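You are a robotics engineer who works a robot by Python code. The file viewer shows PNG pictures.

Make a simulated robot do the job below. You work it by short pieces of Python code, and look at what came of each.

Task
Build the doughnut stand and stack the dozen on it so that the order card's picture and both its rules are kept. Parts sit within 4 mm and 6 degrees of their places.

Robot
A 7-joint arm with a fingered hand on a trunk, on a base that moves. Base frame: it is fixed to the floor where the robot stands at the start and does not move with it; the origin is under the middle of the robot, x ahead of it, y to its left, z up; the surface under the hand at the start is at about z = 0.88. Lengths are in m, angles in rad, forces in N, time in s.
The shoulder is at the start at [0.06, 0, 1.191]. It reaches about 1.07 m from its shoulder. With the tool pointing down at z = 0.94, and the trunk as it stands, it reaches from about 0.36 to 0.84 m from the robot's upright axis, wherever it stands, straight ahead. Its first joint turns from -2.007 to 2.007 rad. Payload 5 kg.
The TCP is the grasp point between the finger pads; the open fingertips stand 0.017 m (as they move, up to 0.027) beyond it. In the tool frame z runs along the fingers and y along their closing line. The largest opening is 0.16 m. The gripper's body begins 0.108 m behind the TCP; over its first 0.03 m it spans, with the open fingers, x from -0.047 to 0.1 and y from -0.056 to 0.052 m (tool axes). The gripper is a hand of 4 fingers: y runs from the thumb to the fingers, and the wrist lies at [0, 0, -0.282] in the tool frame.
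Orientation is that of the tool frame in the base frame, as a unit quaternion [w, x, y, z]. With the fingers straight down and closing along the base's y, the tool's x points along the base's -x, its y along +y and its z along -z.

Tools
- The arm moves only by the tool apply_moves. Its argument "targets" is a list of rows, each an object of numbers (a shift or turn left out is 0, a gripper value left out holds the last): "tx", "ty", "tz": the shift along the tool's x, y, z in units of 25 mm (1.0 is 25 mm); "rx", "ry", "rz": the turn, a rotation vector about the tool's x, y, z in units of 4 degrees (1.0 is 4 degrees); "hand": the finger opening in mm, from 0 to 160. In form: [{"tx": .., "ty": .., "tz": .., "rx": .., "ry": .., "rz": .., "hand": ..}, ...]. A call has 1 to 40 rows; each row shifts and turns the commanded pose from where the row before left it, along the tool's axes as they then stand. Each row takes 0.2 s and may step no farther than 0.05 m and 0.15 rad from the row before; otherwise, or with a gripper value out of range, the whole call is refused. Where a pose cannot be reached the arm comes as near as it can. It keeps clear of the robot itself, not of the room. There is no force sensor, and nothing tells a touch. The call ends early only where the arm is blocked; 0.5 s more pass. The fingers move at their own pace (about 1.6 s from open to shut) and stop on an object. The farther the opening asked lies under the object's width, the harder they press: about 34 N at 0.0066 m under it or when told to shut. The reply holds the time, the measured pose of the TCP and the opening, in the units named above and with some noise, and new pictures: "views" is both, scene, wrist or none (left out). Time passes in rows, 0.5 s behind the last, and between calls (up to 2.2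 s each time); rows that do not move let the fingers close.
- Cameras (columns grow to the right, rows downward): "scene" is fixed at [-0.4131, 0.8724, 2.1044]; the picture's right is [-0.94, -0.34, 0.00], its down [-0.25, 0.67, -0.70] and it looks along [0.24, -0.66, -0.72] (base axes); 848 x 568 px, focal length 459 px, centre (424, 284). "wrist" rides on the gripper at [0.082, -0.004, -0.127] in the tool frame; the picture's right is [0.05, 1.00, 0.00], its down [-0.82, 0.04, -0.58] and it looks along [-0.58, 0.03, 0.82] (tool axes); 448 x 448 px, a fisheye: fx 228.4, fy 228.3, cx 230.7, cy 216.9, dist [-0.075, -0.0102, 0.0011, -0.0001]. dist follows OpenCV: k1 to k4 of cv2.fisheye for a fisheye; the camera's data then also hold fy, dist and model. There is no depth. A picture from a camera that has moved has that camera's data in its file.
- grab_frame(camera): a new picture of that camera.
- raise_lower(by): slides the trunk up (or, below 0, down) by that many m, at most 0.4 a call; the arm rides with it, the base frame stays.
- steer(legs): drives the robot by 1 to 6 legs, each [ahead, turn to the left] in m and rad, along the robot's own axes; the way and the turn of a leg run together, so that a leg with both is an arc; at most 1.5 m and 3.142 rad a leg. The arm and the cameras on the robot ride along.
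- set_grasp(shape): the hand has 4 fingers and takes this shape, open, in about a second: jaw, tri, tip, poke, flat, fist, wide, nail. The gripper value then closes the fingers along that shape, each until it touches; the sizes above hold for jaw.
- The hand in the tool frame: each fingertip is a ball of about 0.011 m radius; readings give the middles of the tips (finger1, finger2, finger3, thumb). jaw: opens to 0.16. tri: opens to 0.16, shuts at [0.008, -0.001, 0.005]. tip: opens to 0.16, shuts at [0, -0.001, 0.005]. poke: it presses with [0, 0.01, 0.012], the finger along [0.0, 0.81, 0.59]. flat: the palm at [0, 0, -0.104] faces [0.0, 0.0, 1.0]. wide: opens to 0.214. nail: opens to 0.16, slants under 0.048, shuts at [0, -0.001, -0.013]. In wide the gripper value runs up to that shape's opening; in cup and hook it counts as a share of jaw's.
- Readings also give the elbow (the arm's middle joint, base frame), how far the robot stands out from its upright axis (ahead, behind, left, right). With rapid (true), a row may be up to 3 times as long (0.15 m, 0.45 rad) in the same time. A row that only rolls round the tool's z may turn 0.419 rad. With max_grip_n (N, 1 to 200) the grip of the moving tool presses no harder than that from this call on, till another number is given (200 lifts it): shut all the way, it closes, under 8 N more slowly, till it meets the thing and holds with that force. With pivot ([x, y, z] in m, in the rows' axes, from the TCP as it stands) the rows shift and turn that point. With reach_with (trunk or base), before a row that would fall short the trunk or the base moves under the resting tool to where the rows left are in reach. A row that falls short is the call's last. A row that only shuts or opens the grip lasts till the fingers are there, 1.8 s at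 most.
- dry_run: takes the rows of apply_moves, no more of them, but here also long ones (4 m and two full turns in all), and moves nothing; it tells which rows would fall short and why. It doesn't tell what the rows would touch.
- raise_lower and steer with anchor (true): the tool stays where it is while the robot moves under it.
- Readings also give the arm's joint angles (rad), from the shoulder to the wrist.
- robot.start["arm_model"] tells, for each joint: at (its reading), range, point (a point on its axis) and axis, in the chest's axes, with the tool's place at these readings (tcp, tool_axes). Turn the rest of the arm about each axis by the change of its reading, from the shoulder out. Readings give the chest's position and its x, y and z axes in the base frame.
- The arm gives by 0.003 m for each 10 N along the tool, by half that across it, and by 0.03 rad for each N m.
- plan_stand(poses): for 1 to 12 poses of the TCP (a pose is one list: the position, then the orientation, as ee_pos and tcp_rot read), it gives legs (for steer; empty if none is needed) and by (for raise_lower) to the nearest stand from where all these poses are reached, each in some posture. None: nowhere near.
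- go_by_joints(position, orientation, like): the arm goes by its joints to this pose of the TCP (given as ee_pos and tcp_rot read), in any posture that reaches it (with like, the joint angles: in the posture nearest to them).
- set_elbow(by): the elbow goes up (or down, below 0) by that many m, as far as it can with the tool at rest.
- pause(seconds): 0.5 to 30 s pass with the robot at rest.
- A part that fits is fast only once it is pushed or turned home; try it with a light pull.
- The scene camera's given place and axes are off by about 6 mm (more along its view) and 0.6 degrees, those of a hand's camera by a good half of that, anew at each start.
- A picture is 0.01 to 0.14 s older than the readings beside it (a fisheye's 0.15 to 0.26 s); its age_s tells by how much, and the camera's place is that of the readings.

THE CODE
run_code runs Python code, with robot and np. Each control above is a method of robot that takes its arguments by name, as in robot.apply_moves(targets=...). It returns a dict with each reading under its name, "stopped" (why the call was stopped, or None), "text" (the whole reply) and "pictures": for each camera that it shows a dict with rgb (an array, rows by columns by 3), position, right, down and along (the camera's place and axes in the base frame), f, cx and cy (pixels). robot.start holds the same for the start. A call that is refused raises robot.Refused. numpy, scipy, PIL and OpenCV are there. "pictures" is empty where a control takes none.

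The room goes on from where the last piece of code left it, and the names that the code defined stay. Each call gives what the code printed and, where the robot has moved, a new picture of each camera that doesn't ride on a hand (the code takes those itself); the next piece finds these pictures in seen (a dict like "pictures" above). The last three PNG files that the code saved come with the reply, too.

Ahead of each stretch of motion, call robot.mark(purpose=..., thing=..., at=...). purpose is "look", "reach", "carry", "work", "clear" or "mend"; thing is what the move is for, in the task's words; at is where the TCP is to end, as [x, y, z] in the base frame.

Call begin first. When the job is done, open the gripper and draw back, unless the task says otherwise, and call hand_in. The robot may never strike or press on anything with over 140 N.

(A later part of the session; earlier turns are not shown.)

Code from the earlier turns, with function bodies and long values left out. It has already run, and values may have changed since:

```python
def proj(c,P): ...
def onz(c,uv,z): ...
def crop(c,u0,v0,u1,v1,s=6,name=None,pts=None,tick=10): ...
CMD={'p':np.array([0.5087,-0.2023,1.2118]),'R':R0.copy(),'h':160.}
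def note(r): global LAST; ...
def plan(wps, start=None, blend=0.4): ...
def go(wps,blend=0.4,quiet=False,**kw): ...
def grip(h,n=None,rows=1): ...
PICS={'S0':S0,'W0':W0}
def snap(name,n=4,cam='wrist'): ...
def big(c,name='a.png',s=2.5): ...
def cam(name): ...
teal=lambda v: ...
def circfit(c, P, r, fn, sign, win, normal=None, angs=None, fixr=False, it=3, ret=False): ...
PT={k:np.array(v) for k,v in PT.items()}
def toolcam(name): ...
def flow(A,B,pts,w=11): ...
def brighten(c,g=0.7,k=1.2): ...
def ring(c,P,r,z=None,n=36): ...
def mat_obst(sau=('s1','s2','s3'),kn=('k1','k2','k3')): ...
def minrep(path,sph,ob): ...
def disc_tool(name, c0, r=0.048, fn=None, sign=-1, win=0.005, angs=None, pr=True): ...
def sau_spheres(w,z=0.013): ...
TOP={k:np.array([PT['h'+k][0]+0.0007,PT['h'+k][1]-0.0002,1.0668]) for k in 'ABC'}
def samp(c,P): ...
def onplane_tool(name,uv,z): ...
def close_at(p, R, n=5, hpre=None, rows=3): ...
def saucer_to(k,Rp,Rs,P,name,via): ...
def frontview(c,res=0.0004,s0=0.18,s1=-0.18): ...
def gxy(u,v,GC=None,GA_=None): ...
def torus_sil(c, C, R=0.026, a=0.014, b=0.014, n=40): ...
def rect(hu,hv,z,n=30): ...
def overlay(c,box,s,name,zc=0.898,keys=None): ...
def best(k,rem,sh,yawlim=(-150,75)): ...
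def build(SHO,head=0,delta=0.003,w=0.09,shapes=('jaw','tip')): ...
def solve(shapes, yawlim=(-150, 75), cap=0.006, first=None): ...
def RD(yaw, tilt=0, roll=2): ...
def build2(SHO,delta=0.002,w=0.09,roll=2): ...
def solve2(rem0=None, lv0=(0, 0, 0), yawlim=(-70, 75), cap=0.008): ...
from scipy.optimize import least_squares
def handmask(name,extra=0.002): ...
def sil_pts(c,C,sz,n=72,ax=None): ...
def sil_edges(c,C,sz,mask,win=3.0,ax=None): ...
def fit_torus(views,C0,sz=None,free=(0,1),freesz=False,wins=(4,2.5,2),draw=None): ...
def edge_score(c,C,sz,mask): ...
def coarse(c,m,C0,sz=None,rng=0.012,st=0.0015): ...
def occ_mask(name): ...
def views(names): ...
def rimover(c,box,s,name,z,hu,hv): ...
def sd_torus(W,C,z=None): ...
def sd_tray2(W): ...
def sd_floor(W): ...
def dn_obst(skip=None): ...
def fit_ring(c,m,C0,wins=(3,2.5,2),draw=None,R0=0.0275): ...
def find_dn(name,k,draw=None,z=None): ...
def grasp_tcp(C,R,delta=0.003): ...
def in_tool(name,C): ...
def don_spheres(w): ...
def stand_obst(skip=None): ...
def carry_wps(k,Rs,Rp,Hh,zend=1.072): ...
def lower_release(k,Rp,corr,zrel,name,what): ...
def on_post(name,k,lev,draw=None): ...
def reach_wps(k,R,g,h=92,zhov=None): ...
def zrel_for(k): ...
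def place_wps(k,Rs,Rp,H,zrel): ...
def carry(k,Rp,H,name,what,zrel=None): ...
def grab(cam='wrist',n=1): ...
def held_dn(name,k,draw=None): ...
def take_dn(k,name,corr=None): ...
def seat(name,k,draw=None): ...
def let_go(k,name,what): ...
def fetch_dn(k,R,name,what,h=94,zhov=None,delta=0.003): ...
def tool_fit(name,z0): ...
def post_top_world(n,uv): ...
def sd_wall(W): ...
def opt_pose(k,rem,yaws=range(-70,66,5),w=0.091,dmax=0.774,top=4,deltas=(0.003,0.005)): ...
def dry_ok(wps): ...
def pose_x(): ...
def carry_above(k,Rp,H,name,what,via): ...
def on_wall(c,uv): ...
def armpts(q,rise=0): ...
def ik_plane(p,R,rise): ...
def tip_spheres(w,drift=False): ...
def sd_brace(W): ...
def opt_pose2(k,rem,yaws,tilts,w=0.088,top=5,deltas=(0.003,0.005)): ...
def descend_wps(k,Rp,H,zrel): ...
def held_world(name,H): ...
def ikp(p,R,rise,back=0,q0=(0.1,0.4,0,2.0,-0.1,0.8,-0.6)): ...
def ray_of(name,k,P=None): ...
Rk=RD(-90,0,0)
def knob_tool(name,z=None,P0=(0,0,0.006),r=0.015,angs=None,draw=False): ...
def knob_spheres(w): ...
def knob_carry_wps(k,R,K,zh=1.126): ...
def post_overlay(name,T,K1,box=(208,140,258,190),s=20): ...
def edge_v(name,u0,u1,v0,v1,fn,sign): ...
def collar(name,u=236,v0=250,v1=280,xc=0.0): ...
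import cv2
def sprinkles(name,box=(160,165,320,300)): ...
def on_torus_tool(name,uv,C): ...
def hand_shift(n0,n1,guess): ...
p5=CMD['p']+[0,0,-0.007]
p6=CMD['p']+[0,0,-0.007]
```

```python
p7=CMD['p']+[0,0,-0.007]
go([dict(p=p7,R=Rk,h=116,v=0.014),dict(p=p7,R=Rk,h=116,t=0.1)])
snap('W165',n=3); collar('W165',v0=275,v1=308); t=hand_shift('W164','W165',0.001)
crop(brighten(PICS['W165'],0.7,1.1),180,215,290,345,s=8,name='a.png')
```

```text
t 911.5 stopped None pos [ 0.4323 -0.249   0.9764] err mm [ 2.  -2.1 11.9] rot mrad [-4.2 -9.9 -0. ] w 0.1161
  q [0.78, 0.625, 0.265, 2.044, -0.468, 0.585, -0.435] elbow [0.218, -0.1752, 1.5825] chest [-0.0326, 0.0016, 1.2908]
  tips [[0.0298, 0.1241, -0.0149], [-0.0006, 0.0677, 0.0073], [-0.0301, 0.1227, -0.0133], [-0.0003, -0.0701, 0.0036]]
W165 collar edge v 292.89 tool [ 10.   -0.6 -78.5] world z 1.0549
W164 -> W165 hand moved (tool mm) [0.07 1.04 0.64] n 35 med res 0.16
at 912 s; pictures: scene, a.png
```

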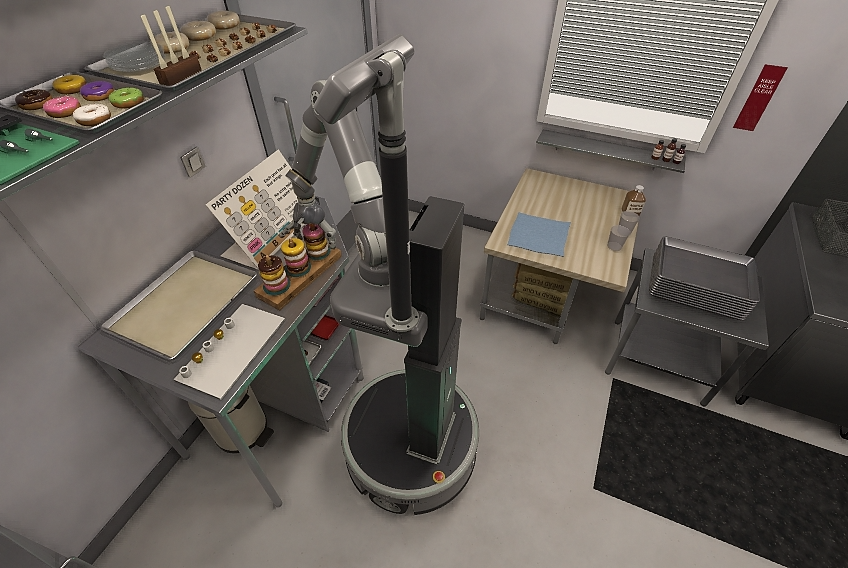

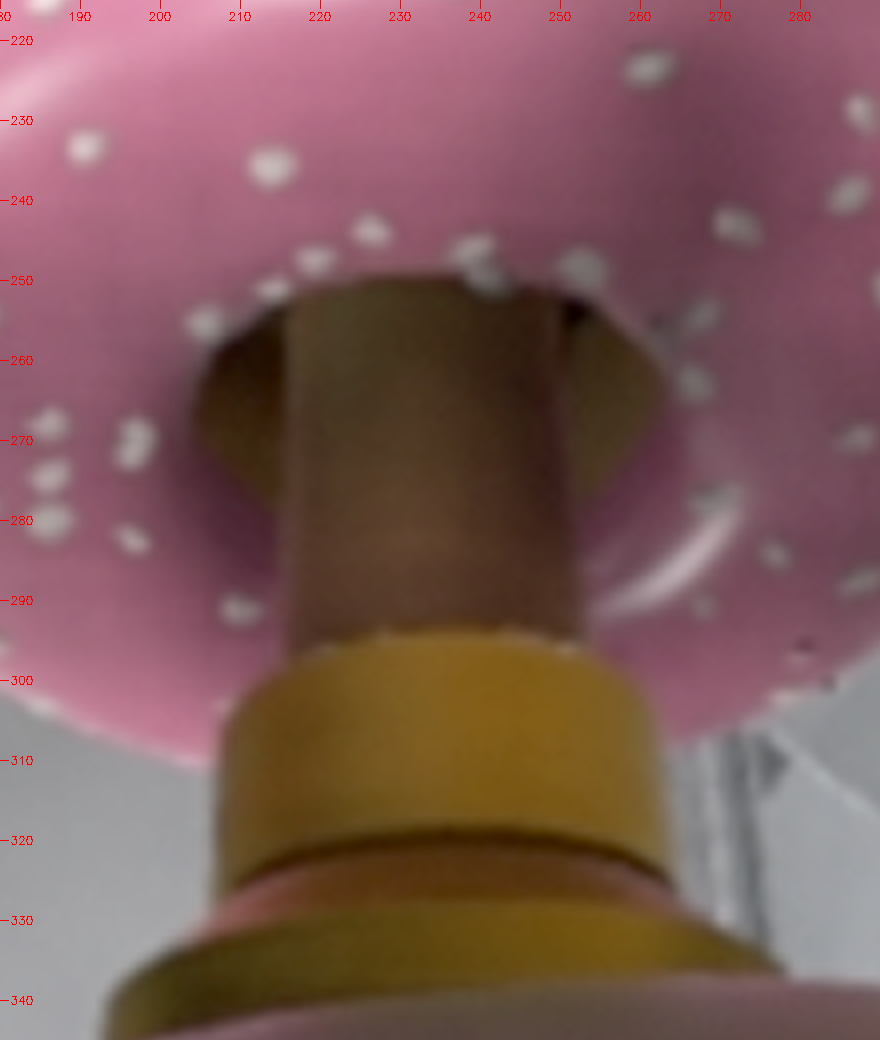

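```python
p8=np.r_[CMD['p'][:2],0.9945]
robot.mark(purpose='work',thing='knob on post C (light pull check)',at=[float(p8[0]),float(p8[1]),1.08])
go([dict(p=p8,R=Rk,h=116,v=0.04),dict(p=p8,R=Rk,h=116,t=0.2)])
snap('W166',n=3); collar('W166',v0=245,v1=280); t=hand_shift('W161','W166',0.0)
crop(brighten(PICS['W166'],0.7,1.1),180,215,290,345,s=8,name='a.png')
print(circfit(cam('W166'),[*PT['hC'][:2],0.925],0.047,teal,-1,0.006,angs=np.arange(40,140,4)))
```

```text
t 913.2 stopped None pos [ 0.4302 -0.2475  0.9937] err mm [-0.1 -0.6 -0.8] rot mrad [ 1.4 -1.4 -0. ] w 0.1161
  q [0.796, 0.585, 0.281, 2.053, -0.457, 0.627, -0.464] elbow [0.2088, -0.167, 1.5936] chest [-0.0291, -0.0012, 1.2908]
  tips [[0.0298, 0.1241, -0.0149], [-0.0006, 0.0677, 0.0073], [-0.0301, 0.1227, -0.0133], [-0.0003, -0.0701, 0.0036]]
W166 collar edge v 262.68 tool [ 10.   -0.4 -63.2] world z 1.0569
W161 -> W166 hand moved (tool mm) [0.35 0.2  0.33] n 46 med res 0.17
(array([ 0.4298, -0.2486,  0.925 ]), np.float64(0.04870072207004705), np.float64(4.3788602962974155e-05))
at 913 s; pictures: scene, a.png
```

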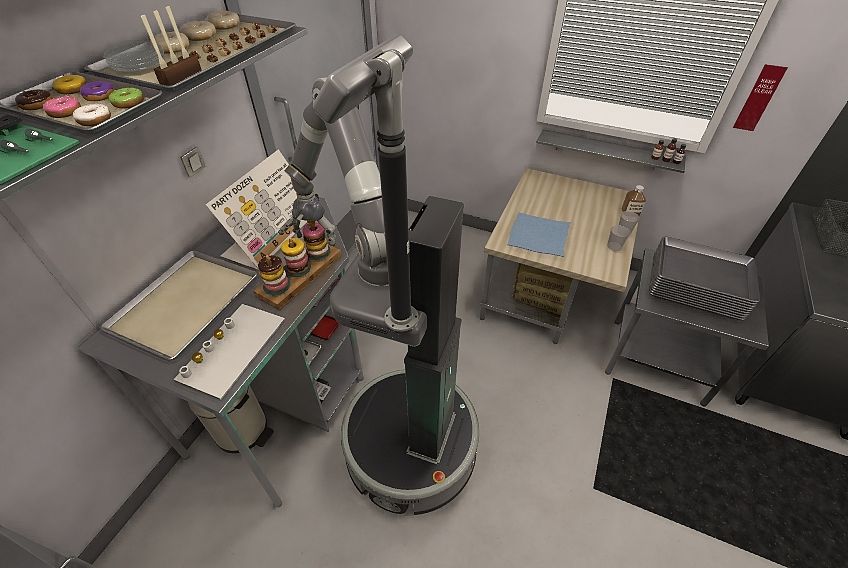

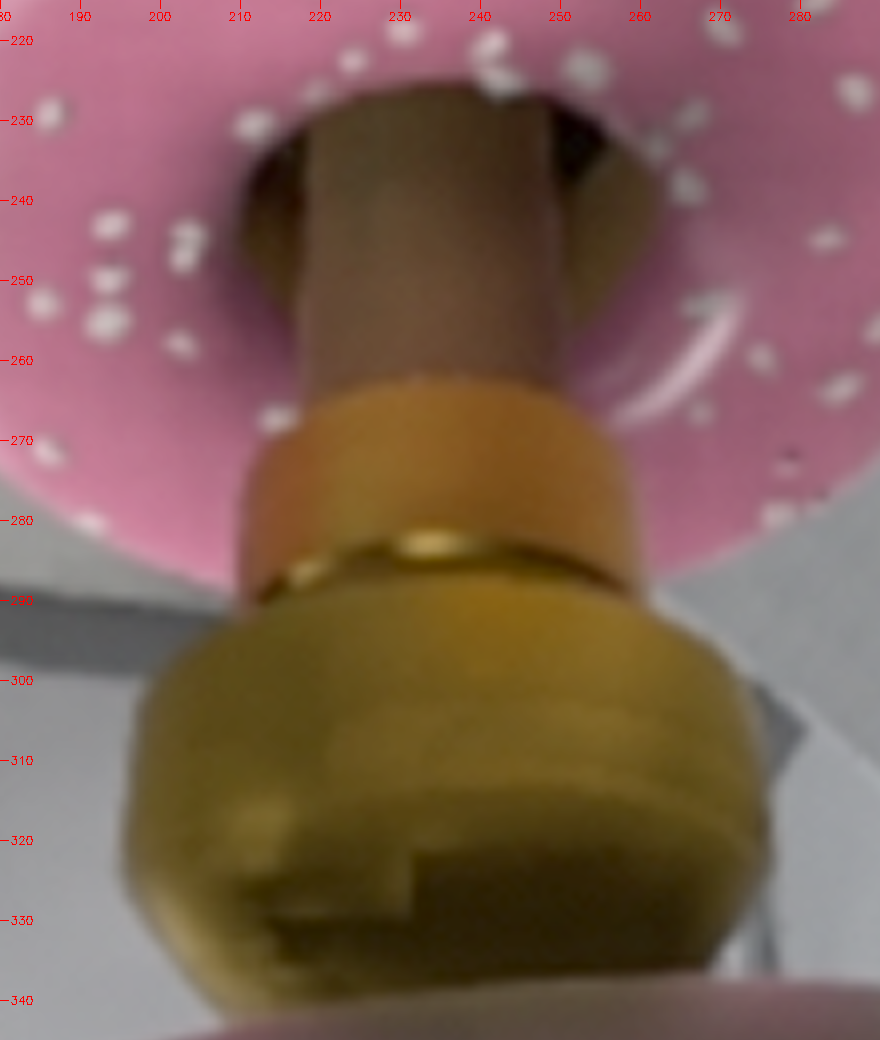

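```python
Rt_=RD(-90,16,0); KC=np.array([0.4302,-0.2478,1.0750])
gp=KC-Rt_@np.array([-0.0003,-0.0006,0.0055])+[0,0,0.001]
pc=CMD['p'].copy()
wps=[dict(p=np.r_[pc[:2],1.04],R=RD(-90,4,0),h=116,v=0.1),dict(p=np.r_[gp[:2],1.068],R=RD(-90,12,0),h=116,v=0.08),
     dict(p=gp,R=Rt_,h=116,v=0.04),dict(p=gp,R=Rt_,h=42),dict(p=gp,R=Rt_,h=42,t=0.9)]
ob=dn_obst(); ob.update(stand_obst()); ob.pop('k1')
minrep(plan(wps),tip_spheres,ob); print([(round(p[2],3),h) for p,_,h in plan(wps)])
if dry_ok(wps):
    go(wps); snap('W167',n=3); crop(brighten(PICS['W167'],0.7,1.1),180,135,290,235,s=9,name='a.png'); knob_tool('W167',z=0.0055)
```

```text
13 rows; {'pC': (14, 6), 'stC': (15, 0), 'pB': (41, 0), 'stB': (41, 0), 'brace': (57, 2), 'sauC': (61, 0), 'board': (69, 0)}
[(np.float64(0.999), 116.0), (np.float64(1.013), 116.0), (np.float64(1.031), 116.0), (np.float64(1.048), 116.0), (np.float64(1.062), 116.0), (np.float64(1.073), 116.0), (np.float64(1.079), 42.0), (np.float64(1.081), 42.0), (np.float64(1.081), 42.0), (np.float64(1.081), 42.0), (np.float64(1.081), 42.0), (np.float64(1.081), 42.0), (np.float64(1.081), 42.0)]
every row is in reach
fingertips at the last pose, as now bent (base frame): [[0.554, -0.214, 1.086], [0.498, -0.249, 1.073], [0.553, -0.273, 1.1], [0.36, -0.248, 1.076]]
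t 916.3 stopped None pos [ 0.43   -0.2474  1.0791] err mm [-0.8 -1.4 -2.1] rot mrad [4.1 0.2 1.4] w 0.0432
  q [0.548, 0.347, 0.166, 2.152, -0.742, 0.712, -0.127] elbow [0.1761, -0.0823, 1.6406] chest [-0.0306, -0.0007, 1.2905]
  tips [[0.0302, 0.1244, -0.0139], [0.0001, 0.0304, 0.0057], [-0.0297, 0.124, -0.0139], [-0.0007, -0.036, 0.0042]]
W167 by size [-1.5 -0.2  6.6] at z [-0.8 -0.2  5.5] r 14.87 res 0.32
at 916 s; pictures: scene, a.png
```

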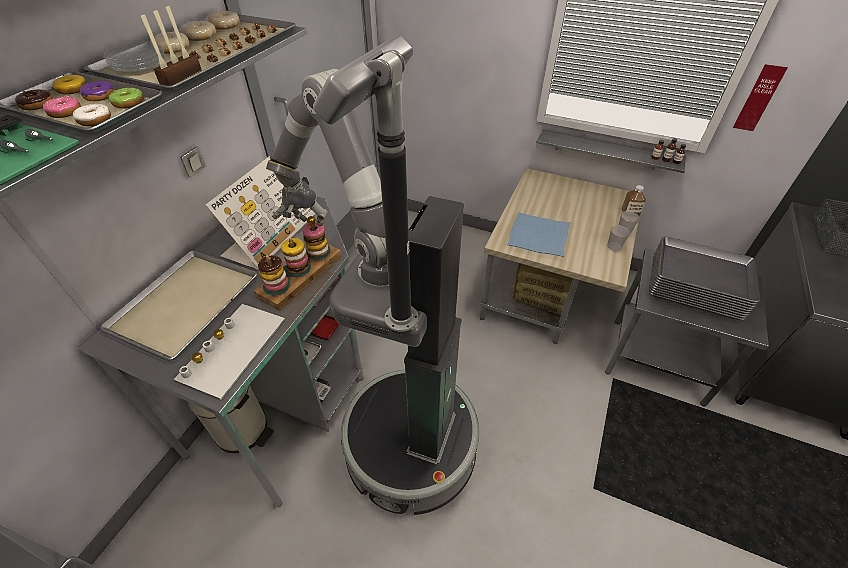

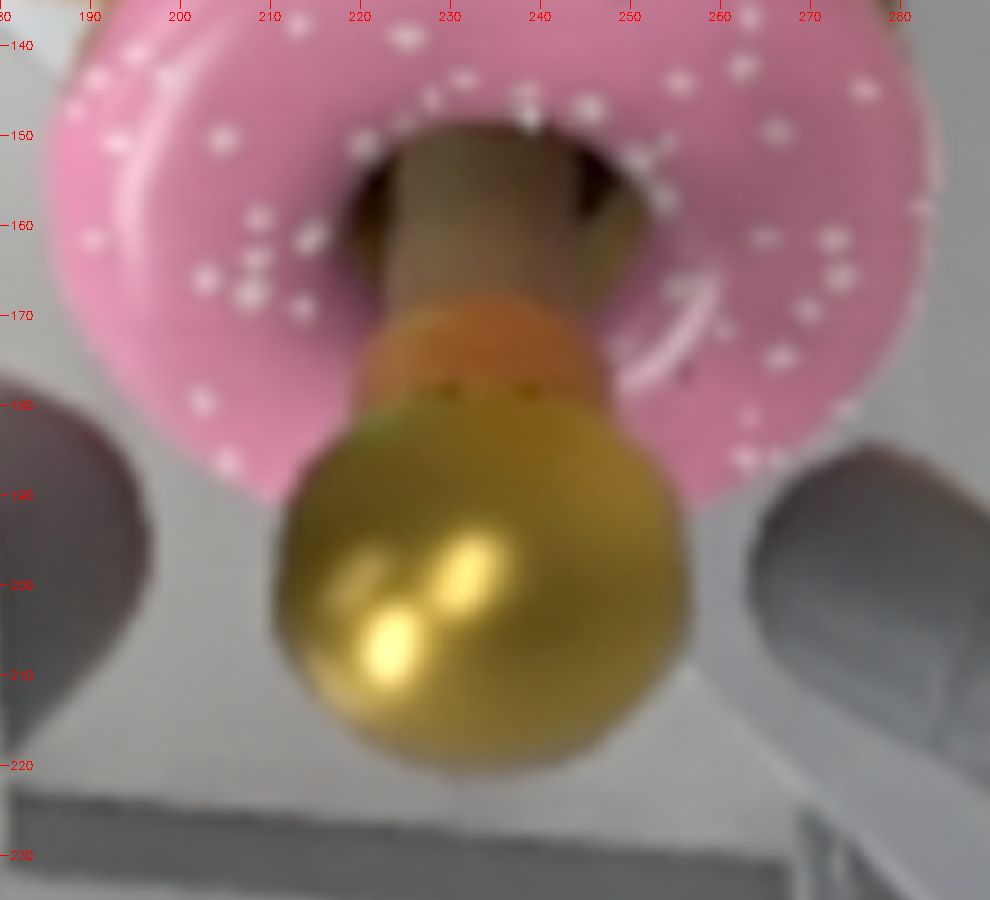

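```python
grip(0,2,rows=3); snap('W168',n=3)
pl=CMD['p']+[0,0,0.0055]
go([dict(p=pl,R=Rt_,h=0,v=0.014),dict(p=pl,R=Rt_,h=0,t=0.1)],blend=0.2)
snap('W169',n=4); knob_tool('W168',z=0.0055); knob_tool('W169',z=0.0055)
crop(brighten(PICS['W168'],0.7,1.1),195,135,275,225,s=10,name='a.png'); crop(brighten(PICS['W169'],0.7,1.1),195,135,275,225,s=10,name='b.png')
```

```text
t 917.6 stopped None pos [ 0.43   -0.2474  1.0789] err mm [-0.8 -1.4 -2.3] rot mrad [4.1 0.2 1.4] w 0.0292
  q [0.548, 0.347, 0.166, 2.152, -0.742, 0.71, -0.127] elbow [0.177, -0.0835, 1.6389] chest [-0.0306, -0.0007, 1.2905]
  tips [[0.0294, 0.1201, -0.0095], [-0.0003, 0.0239, 0.0055], [-0.0301, 0.1134, -0.0061], [-0.0001, -0.0268, 0.0038]]
t 918.5 stopped None pos [ 0.4318 -0.2466  1.0854] err mm [ 1.  -0.6 -1.3] rot mrad [ 4.1 -0.2 -1.4] w 0.0292
  q [0.552, 0.337, 0.169, 2.149, -0.735, 0.724, -0.143] elbow [0.178, -0.078, 1.6434] chest [-0.0306, -0.0007, 1.2905]
  tips [[0.0299, 0.1162, -0.0078], [-0.0003, 0.0239, 0.0055], [-0.0295, 0.117, -0.0092], [-0.0001, -0.0268, 0.0038]]
W168 by size [-0.3 -0.   4.9] at z [-0.7  0.   5.5] r 15.07 res 0.34
W169 by size [-0.9 -0.1  5.6] at z [-0.8 -0.1  5.5] r 14.98 res 0.32
at 919 s; pictures: scene, a.png, b.png
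```

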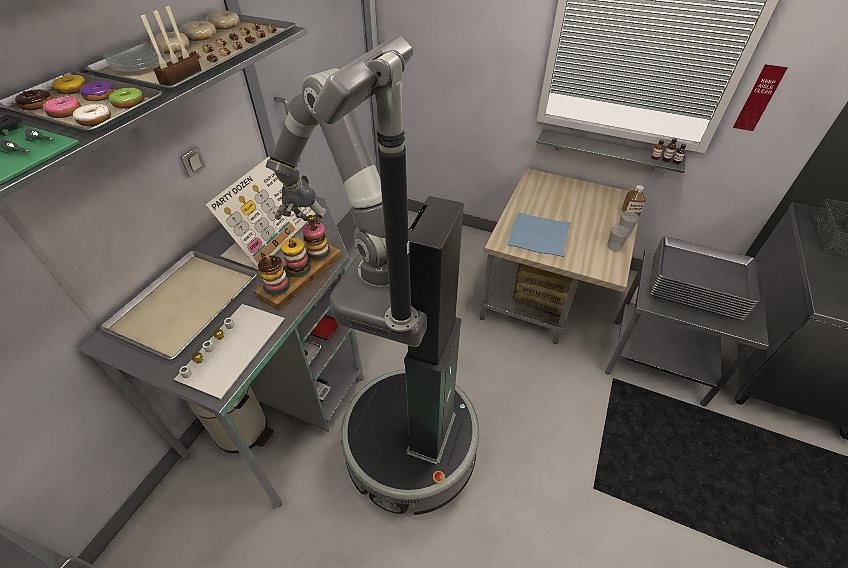

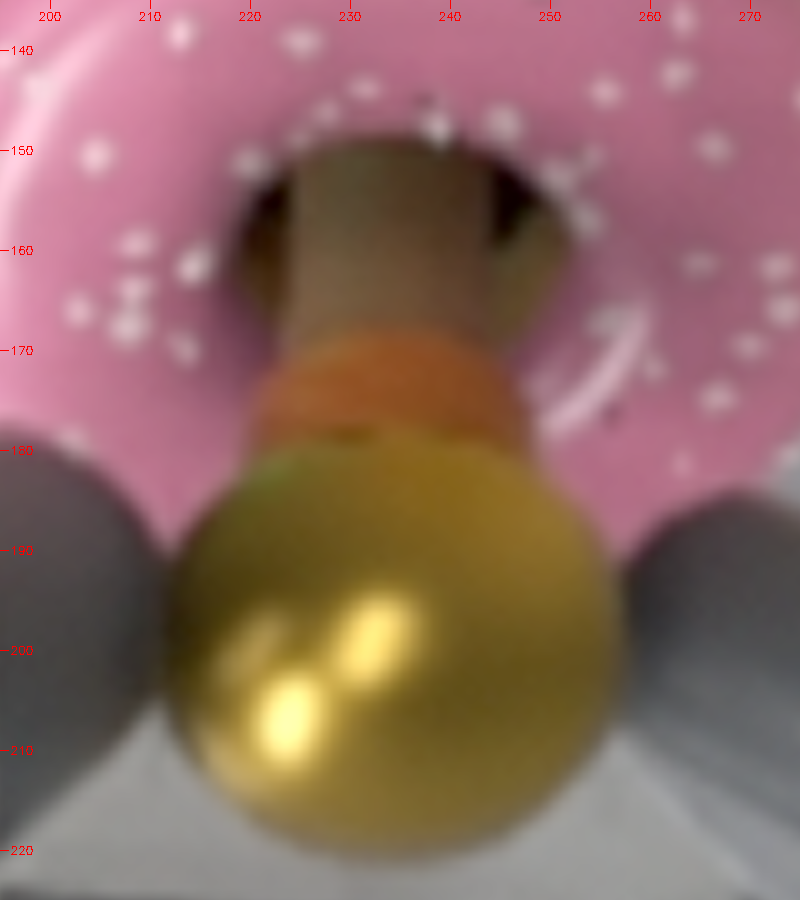

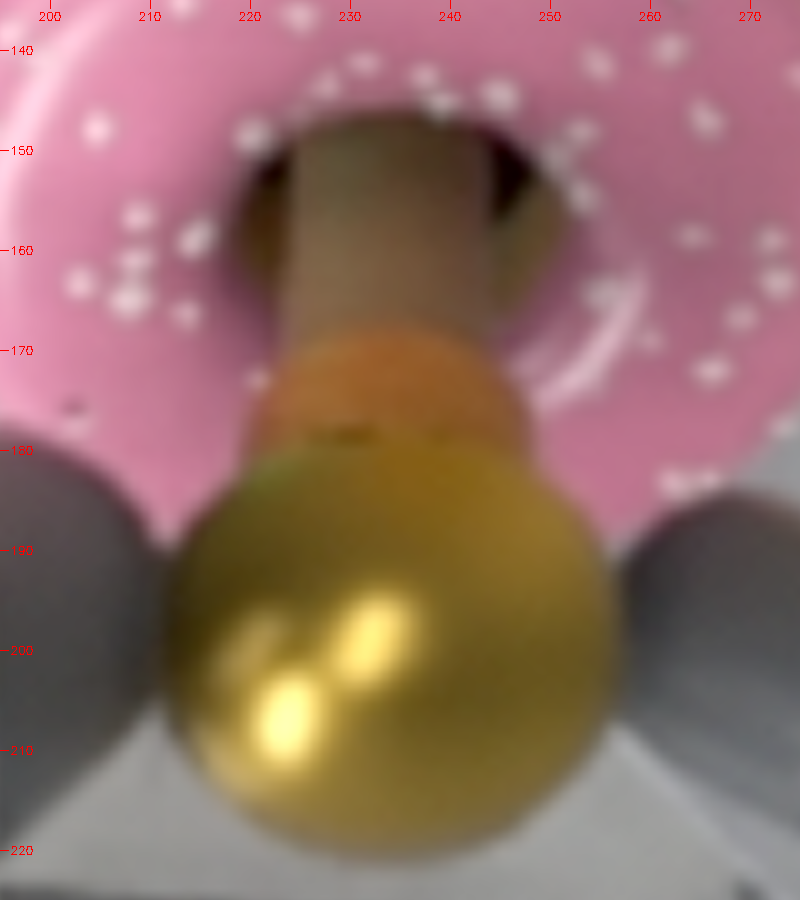

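```python
pd=CMD['p']+[0,0,-0.007]
go([dict(p=pd,R=Rt_,h=0,v=0.016),dict(p=pd,R=Rt_,h=0,t=0.1)],blend=0.2)
snap('W170',n=2)
robot.mark(purpose='clear',thing='knob on post C',at=pd.tolist())
grip(44); snap('W171',n=4); knob_tool('W170',z=0.0055); knob_tool('W171',z=0.0055)
crop(brighten(PICS['W171'],0.7,1.1),195,135,275,225,s=10,name='a.png')
print(flow(PICS['W167'],PICS['W171'],[(214,161),(208,167),(272,162),(262,142),(233,199),(224,206),(234,220)]))
```

```text
t 919.6 stopped None pos [ 0.4315 -0.2467  1.0792] err mm [ 0.7 -0.7 -0.5] rot mrad [ 4.1 -0.2 -1.4] w 0.0292
  q [0.546, 0.349, 0.164, 2.152, -0.742, 0.709, -0.122] elbow [0.1766, -0.0861, 1.6405] chest [-0.0307, -0.0007, 1.2906]
  tips [[0.0299, 0.1162, -0.0078], [-0.0003, 0.0239, 0.0055], [-0.0302, 0.1159, -0.0077], [-0.0001, -0.0268, 0.0038]]
t 921.1 stopped None pos [ 0.4304 -0.2475  1.0783] err mm [-0.4 -1.5 -1.4] rot mrad [4.1 0.2 1.4] w 0.0432
  q [0.545, 0.351, 0.164, 2.152, -0.742, 0.709, -0.122] elbow [0.1729, -0.0821, 1.6415] chest [-0.0305, -0.0007, 1.2905]
  tips [[0.0295, 0.1242, -0.0141], [-0.0001, 0.0323, 0.0063], [-0.0298, 0.122, -0.0123], [0.0, -0.034, 0.0045]]
W170 by size [-0.8 -0.1  5.1] at z [-1.  -0.1  5.5] r 15.05 res 0.34
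W171 by size [-2.2 -0.1  5.2] at z [-2.4 -0.1  5.5] r 15.04 res 0.29
[[-0.1785  1.4266]
 [-0.3064  1.5841]
 [-0.2332  1.4237]
 [ 0.0675  1.8445]
 [ 0.0426  2.1348]
 [-0.0516  1.9991]
 [ 0.8785  1.7428]]
at 921 s; pictures: scene, a.png
```

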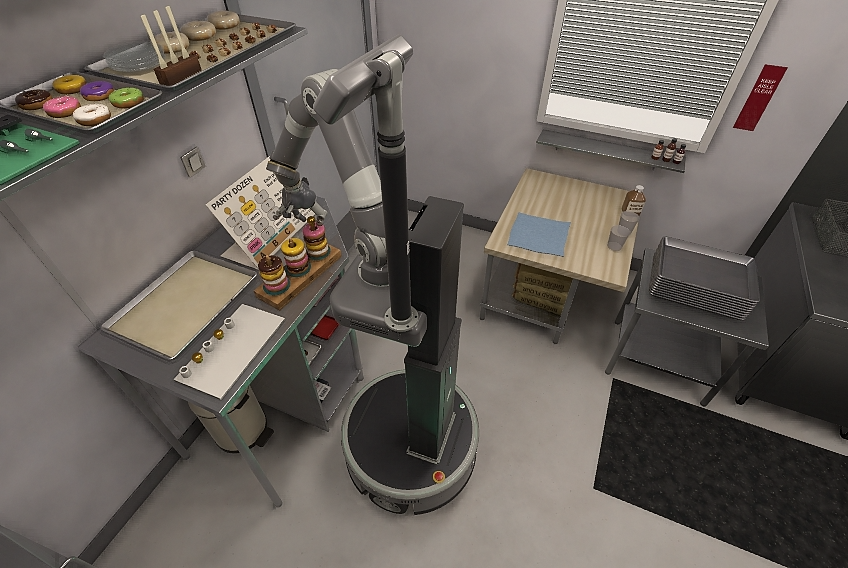

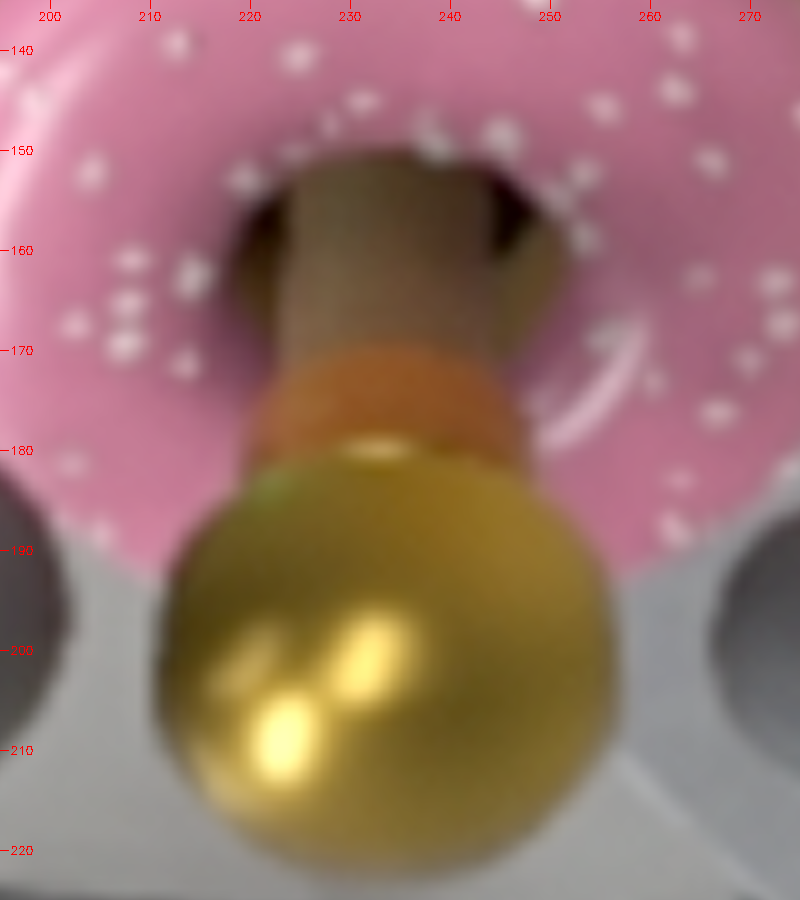

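```python
PT['k2']=np.array([0.5514,0.2129,0.9097]); PT['k3']=np.array([0.5545,0.3145,0.9097])
KN={'C':np.array([0.4302,-0.2478,1.075])}
def knob_ob(on_mat):
    o=dn_obst(); o.update(stand_obst())
    for k in ('k1','k2','k3'):
        o.pop(k,None)
        if k in on_mat: o[k]=(lambda W,k=k: np.linalg.norm(W-PT[k],axis=1)-0.015)
    for k,P in KN.items(): o['kn'+k]=(lambda W,P=P: np.linalg.norm(W-P,axis=1)-0.016)
    return o
g=PT['k2']+[0.0002,0.0003,0.0058]
pc=CMD['p'].copy()
wps=[dict(p=pc+[0,0.006,0.032],R=RD(-90,13,0),h=44,v=0.12),
     dict(p=np.array([0.465,-0.16,1.118]),R=RD(-90,6,0),h=44,v=0.22),
     dict(p=np.array([0.525,0.02,1.105]),R=Rk,h=44,v=0.235),
     dict(p=g+[-0.002,-0.012,0.065],R=Rk,h=44,v=0.235),dict(p=g+[0,0,0.022],R=Rk,h=44,v=0.12),dict(p=g,R=Rk,h=44,v=0.05),dict(p=g,R=Rk,h=44,t=0.3)]
minrep(plan(wps),tip_spheres,knob_ob(('k2','k3')))
if dry_ok(wps):
    robot.mark(purpose='reach',thing='knob',at=g.tolist())
    go(wps); snap('W172',n=4); big(PICS['W172'],'b.png',2); crop(PICS['W172'],170,140,300,250,s=8,name='a.png')
    K=knob_tool('W172',z=LAST['ee_pos'][2]-0.9097)
```

```text
20 rows; {'knC': (7, 0), 'k2': (7, 18), 'floor': (16, 18), 'pC': (17, 0), 'pA': (25, 6), 'tray': (26, 18), 'pB': (31, 4)}
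every row is in reach
fingertips at the last pose, as now bent (base frame): [[0.675, 0.242, 0.929], [0.583, 0.212, 0.909], [0.673, 0.182, 0.927], [0.517, 0.212, 0.911]]
t 925.4 stopped None pos [0.5525 0.2127 0.9145] err mm [ 0.9 -0.5 -1. ] rot mrad [ 4.2 -1.4 -0. ] w 0.043
  q [-0.157, 0.901, 0.298, 1.71, -0.599, 0.688, 0.524] elbow [0.3467, 0.0622, 1.5031] chest [-0.0301, 0.001, 1.2901]
  tips [[0.0305, 0.1247, -0.0156], [-0.0001, 0.0323, 0.0063], [-0.0298, 0.122, -0.0123], [-0.0003, -0.0348, 0.0038]]
W172 by size [-0.5 -0.1  6.9] at z [ 0.8 -0.2  4.8] r 14.76 res 0.17
at 925 s; pictures: scene, b.png, a.png
```

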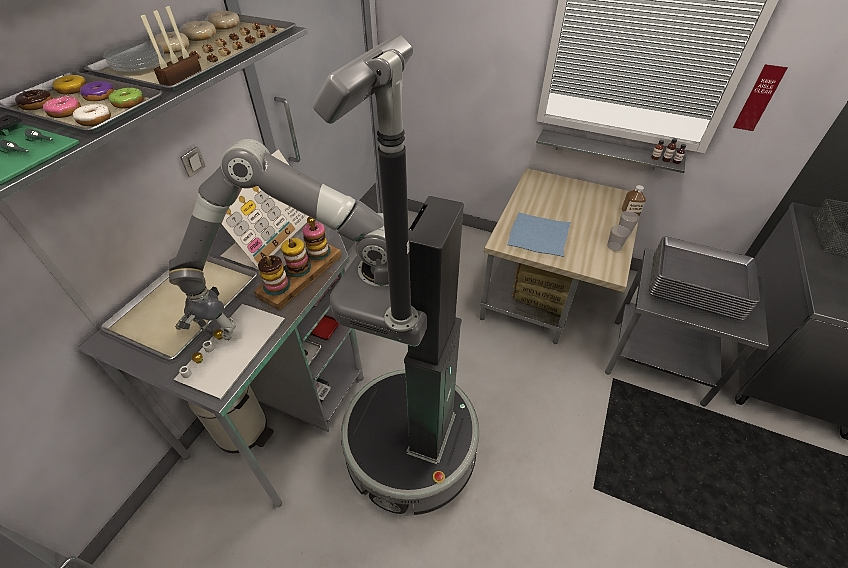

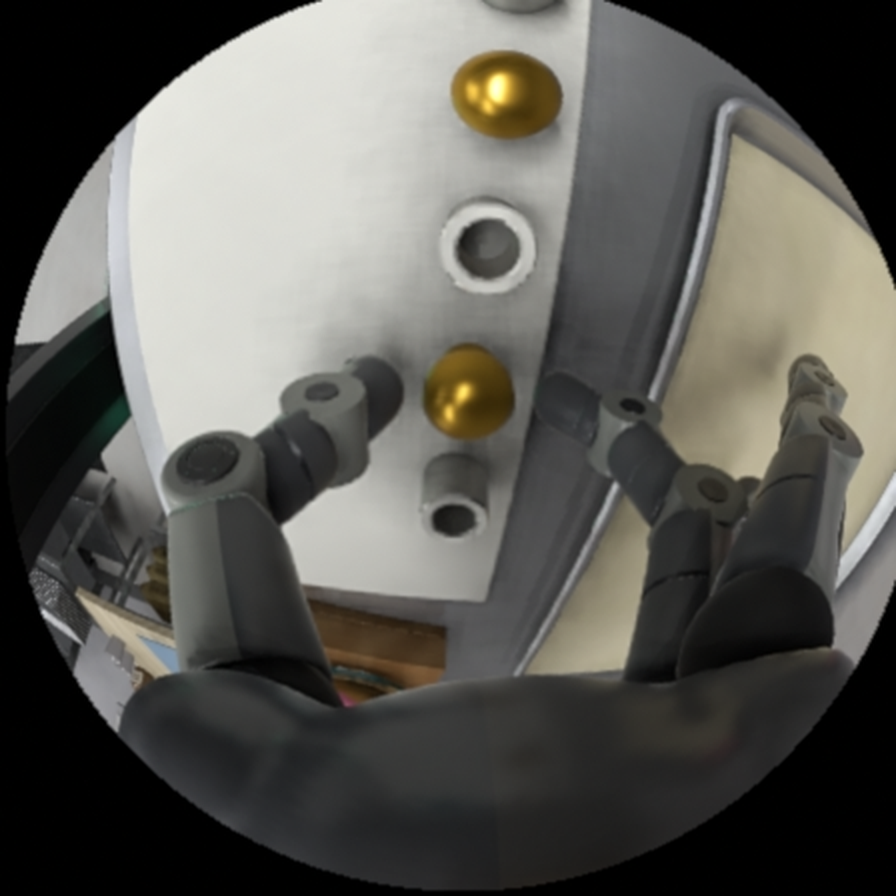

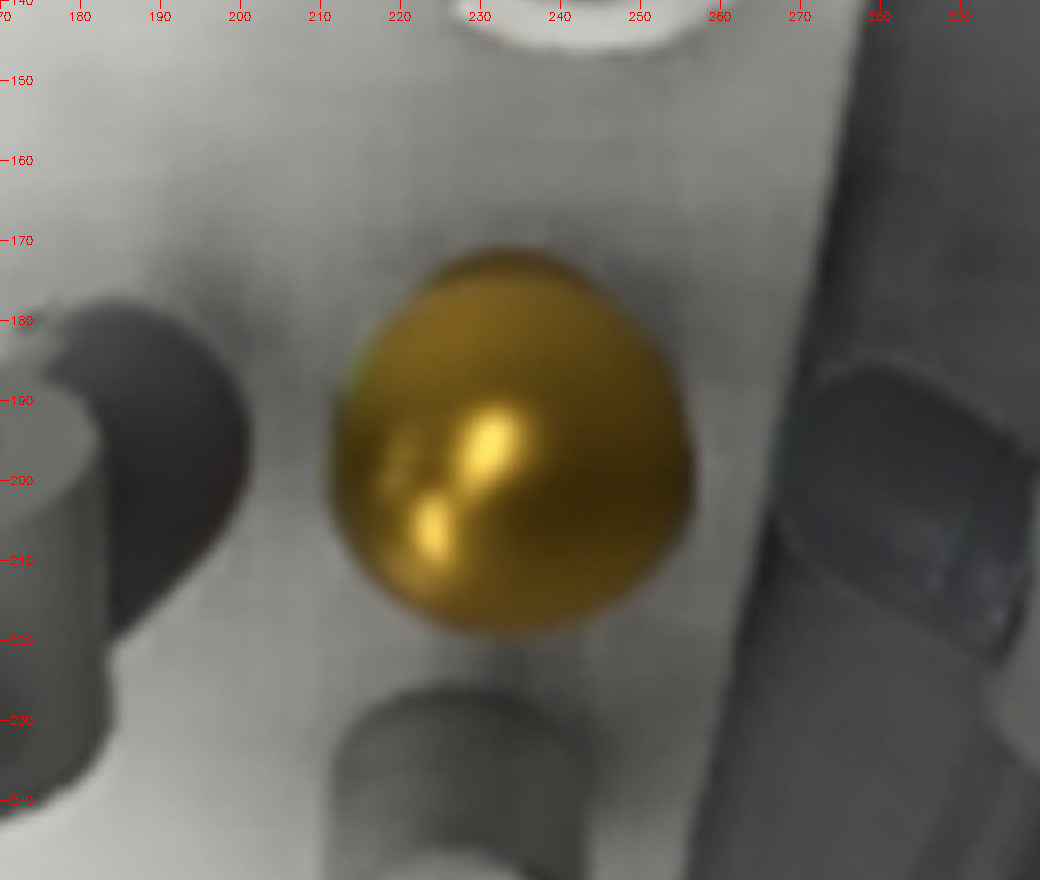

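```python
grip(0,5,rows=3); snap('W173',n=4); crop(PICS['W173'],170,140,300,250,s=8,name='a.png')
K=knob_tool('W173',z=0.0056)
o,d,a,e,P=ray_of('W173','k3'); Pz=o+d*(0.9097-o[2])/d[2]; print('k3',np.round(Pz,4),round(a*np.linalg.norm(Pz-o),4),round(e*1000,2))
print('k2',held_world('W173',K))
# post B's tenon as seen from above post C
print(onz(cam('W158'),(267.5,51.5),1.0668))
crop(PICS['W158'],240,30,290,80,s=16,name='b.png',tick=5)
```

```text
t 927.2 stopped None pos [0.5524 0.2129 0.9147] err mm [ 0.8 -0.3 -0.8] rot mrad [ 4.2 -1.4 -0. ] w 0.0266
  q [-0.157, 0.901, 0.298, 1.71, -0.599, 0.688, 0.524] elbow [0.3467, 0.0622, 1.5031] chest [-0.0302, 0.0012, 1.2901]
  tips [[0.0305, 0.1031, -0.0008], [0.0003, 0.0223, 0.0066], [-0.0298, 0.1063, -0.0013], [0.0001, -0.0272, 0.0041]]
W173 by size [ 0.6 -0.1  4.6] at z [-0.  -0.1  5.6] r 15.11 res 0.17
k3 [0.5563 0.3142 0.9097] 0.015 0.12
k2 [0.5523 0.2129 0.9091]
[ 0.4546 -0.1431  1.0668]
at 927 s; pictures: scene, a.png, b.png
```

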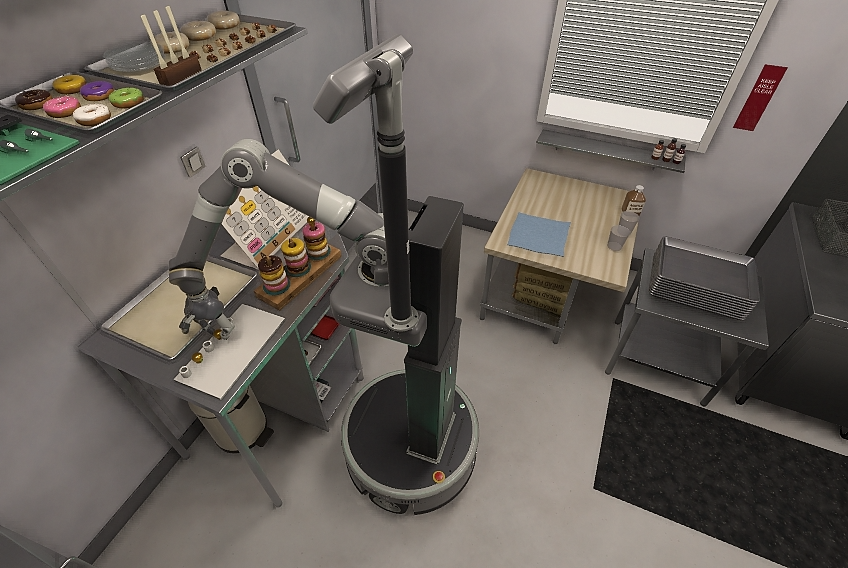

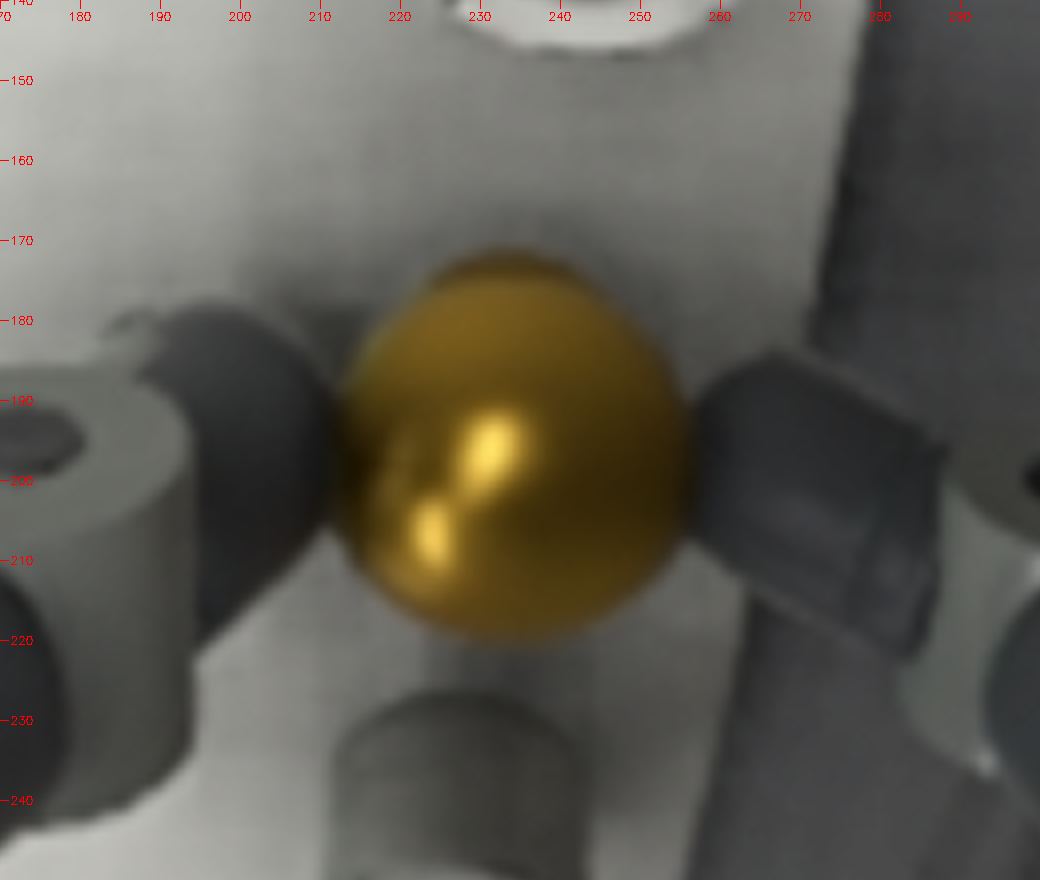

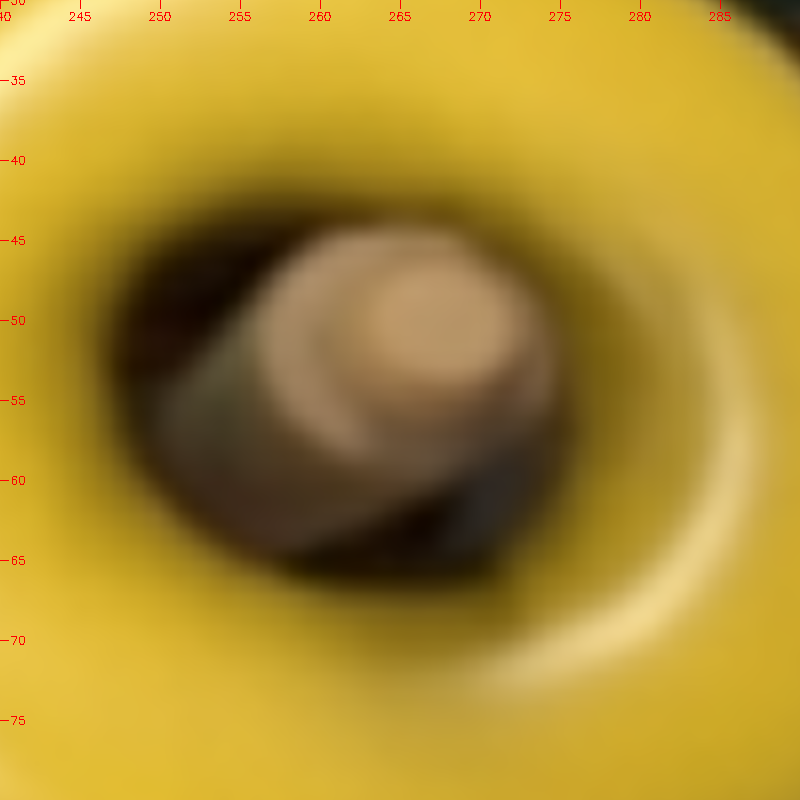

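```python
TOP['B']=np.array([0.4548,-0.1418,1.0668]); PT['k3']=np.array([0.5558,0.3145,0.9097])
wps=knob_carry_wps('B',Rk,K)
ob=knob_ob(('k3',)); ob.pop('floor')
minrep(plan(wps),knob_spheres,ob)
if dry_ok(wps):
    robot.mark(purpose='carry',thing='knob',at=[0.4548,-0.1418,1.082])
    go(wps); snap('W174',n=4); big(PICS['W174'],'b.png',2)
    K1=knob_tool('W174',z=K[2])
    ct=toolcam('W174'); zt=LAST['ee_pos'][2]-1.0668; T=np.array([K1[0],K1[1],zt])
    pts=ring(ct,T,0.0036,n=16)+ring(ct,T+[0,0,0.012],0.008,n=24)+ring(ct,[K1[0],K1[1],K[2]+0.02],0.010,n=24)
    crop(brighten(PICS['W174'],0.8,1.05),210,142,254,186,s=22,name='a.png',pts=pts,tick=5)
```

```text
19 rows; {'tray': (18, 0), 'cup2': (22, 0), 'cup1': (25, 0), 'pB': (28, 17), 'pA': (35, 11), 'stA': (50, 9), 'stB': (60, 17)}
every row is in reach
fingertips at the last pose, as now bent (base frame): [[0.557, -0.113, 1.125], [0.477, -0.143, 1.119], [0.561, -0.173, 1.126], [0.427, -0.143, 1.121]]
t 931.1 stopped None pos [ 0.4553 -0.1425  1.1256] err mm [ 0.4 -0.7 -0.4] rot mrad [ 4.2 -1.4 -0. ] w 0.0265
  q [0.641, 0.281, 0.356, 2.082, -0.375, 0.934, -0.457] elbow [0.1508, -0.0738, 1.6507] chest [-0.0301, 0.0003, 1.2899]
  tips [[0.0299, 0.1007, 0.002], [0.0003, 0.0223, 0.0066], [-0.0296, 0.1059, -0.0006], [0.0001, -0.0272, 0.0041]]
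W174 by size [-0.8  0.1  6.7] at z [-0.2  0.1  5.6] r 14.88 res 0.19
at 931 s; pictures: scene, b.png, a.png
```

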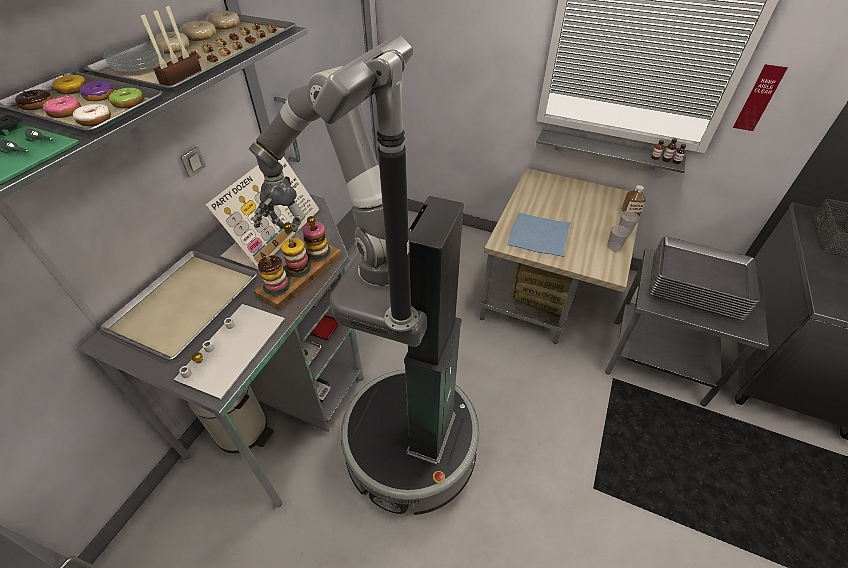

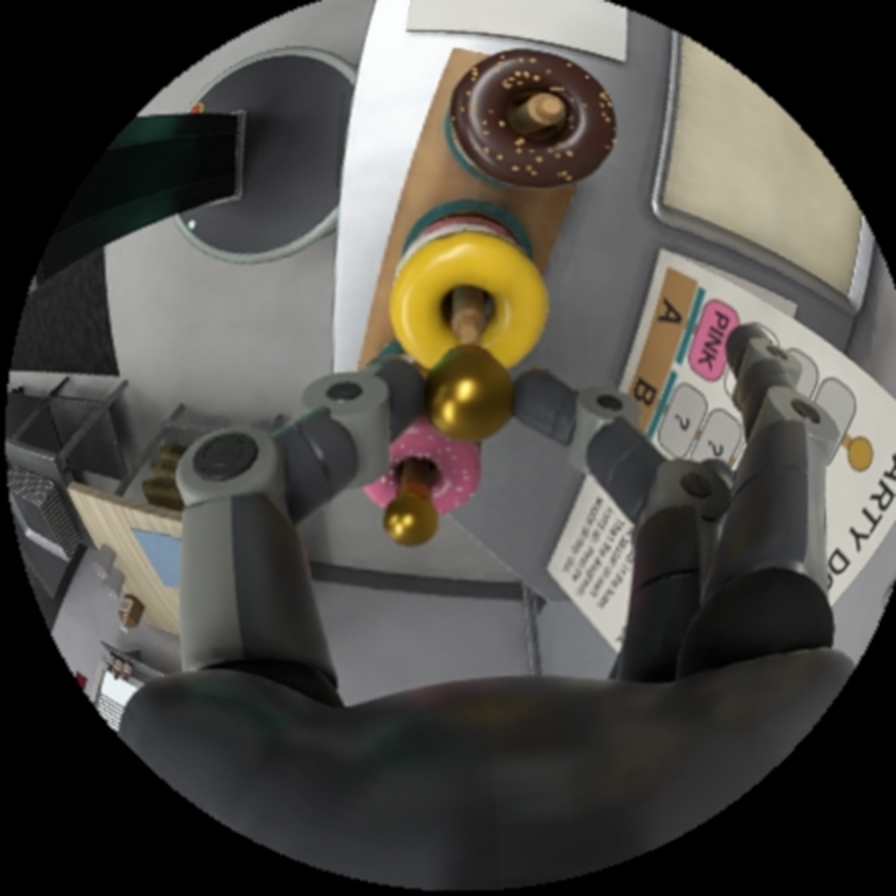

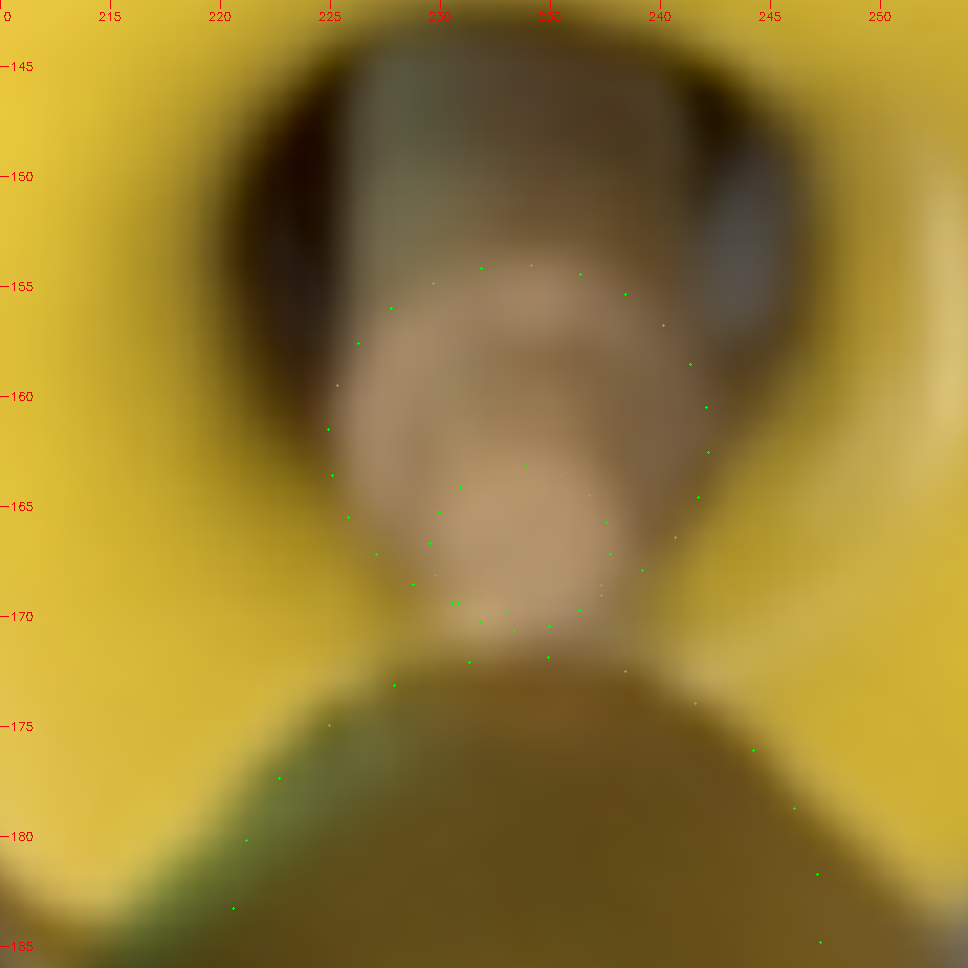

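```python
p1=CMD['p']+Rk@np.array([0.0003,0.0001,0]); p1[2]=1.0965
wps=[dict(p=p1+[0,0,0.010],R=Rk,h=0,v=0.06),dict(p=p1,R=Rk,h=0,v=0.03),dict(p=p1,R=Rk,h=0,t=0.2)]
go(wps); snap('W175',n=4); K1=knob_tool('W175',z=K[2]); post_overlay('W175',K1,K1)
```

```text
t 932.6 stopped None pos [ 0.4554 -0.1427  1.0957] err mm [ 0.4 -1.2 -0.8] rot mrad [ 4.2 -1.4 -0. ] w 0.0265
  q [0.623, 0.335, 0.34, 2.1, -0.382, 0.852, -0.407] elbow [0.1666, -0.0835, 1.6413] chest [-0.03, 0.0002, 1.2898]
  tips [[0.0299, 0.1007, 0.002], [0.0003, 0.0223, 0.0066], [-0.0296, 0.1059, -0.0006], [0.0001, -0.0272, 0.0041]]
W175 by size [0.6 0.1 5.2] at z [0.3 0.1 5.6] r 15.05 res 0.26
at 933 s; pictures: scene, a.png
```

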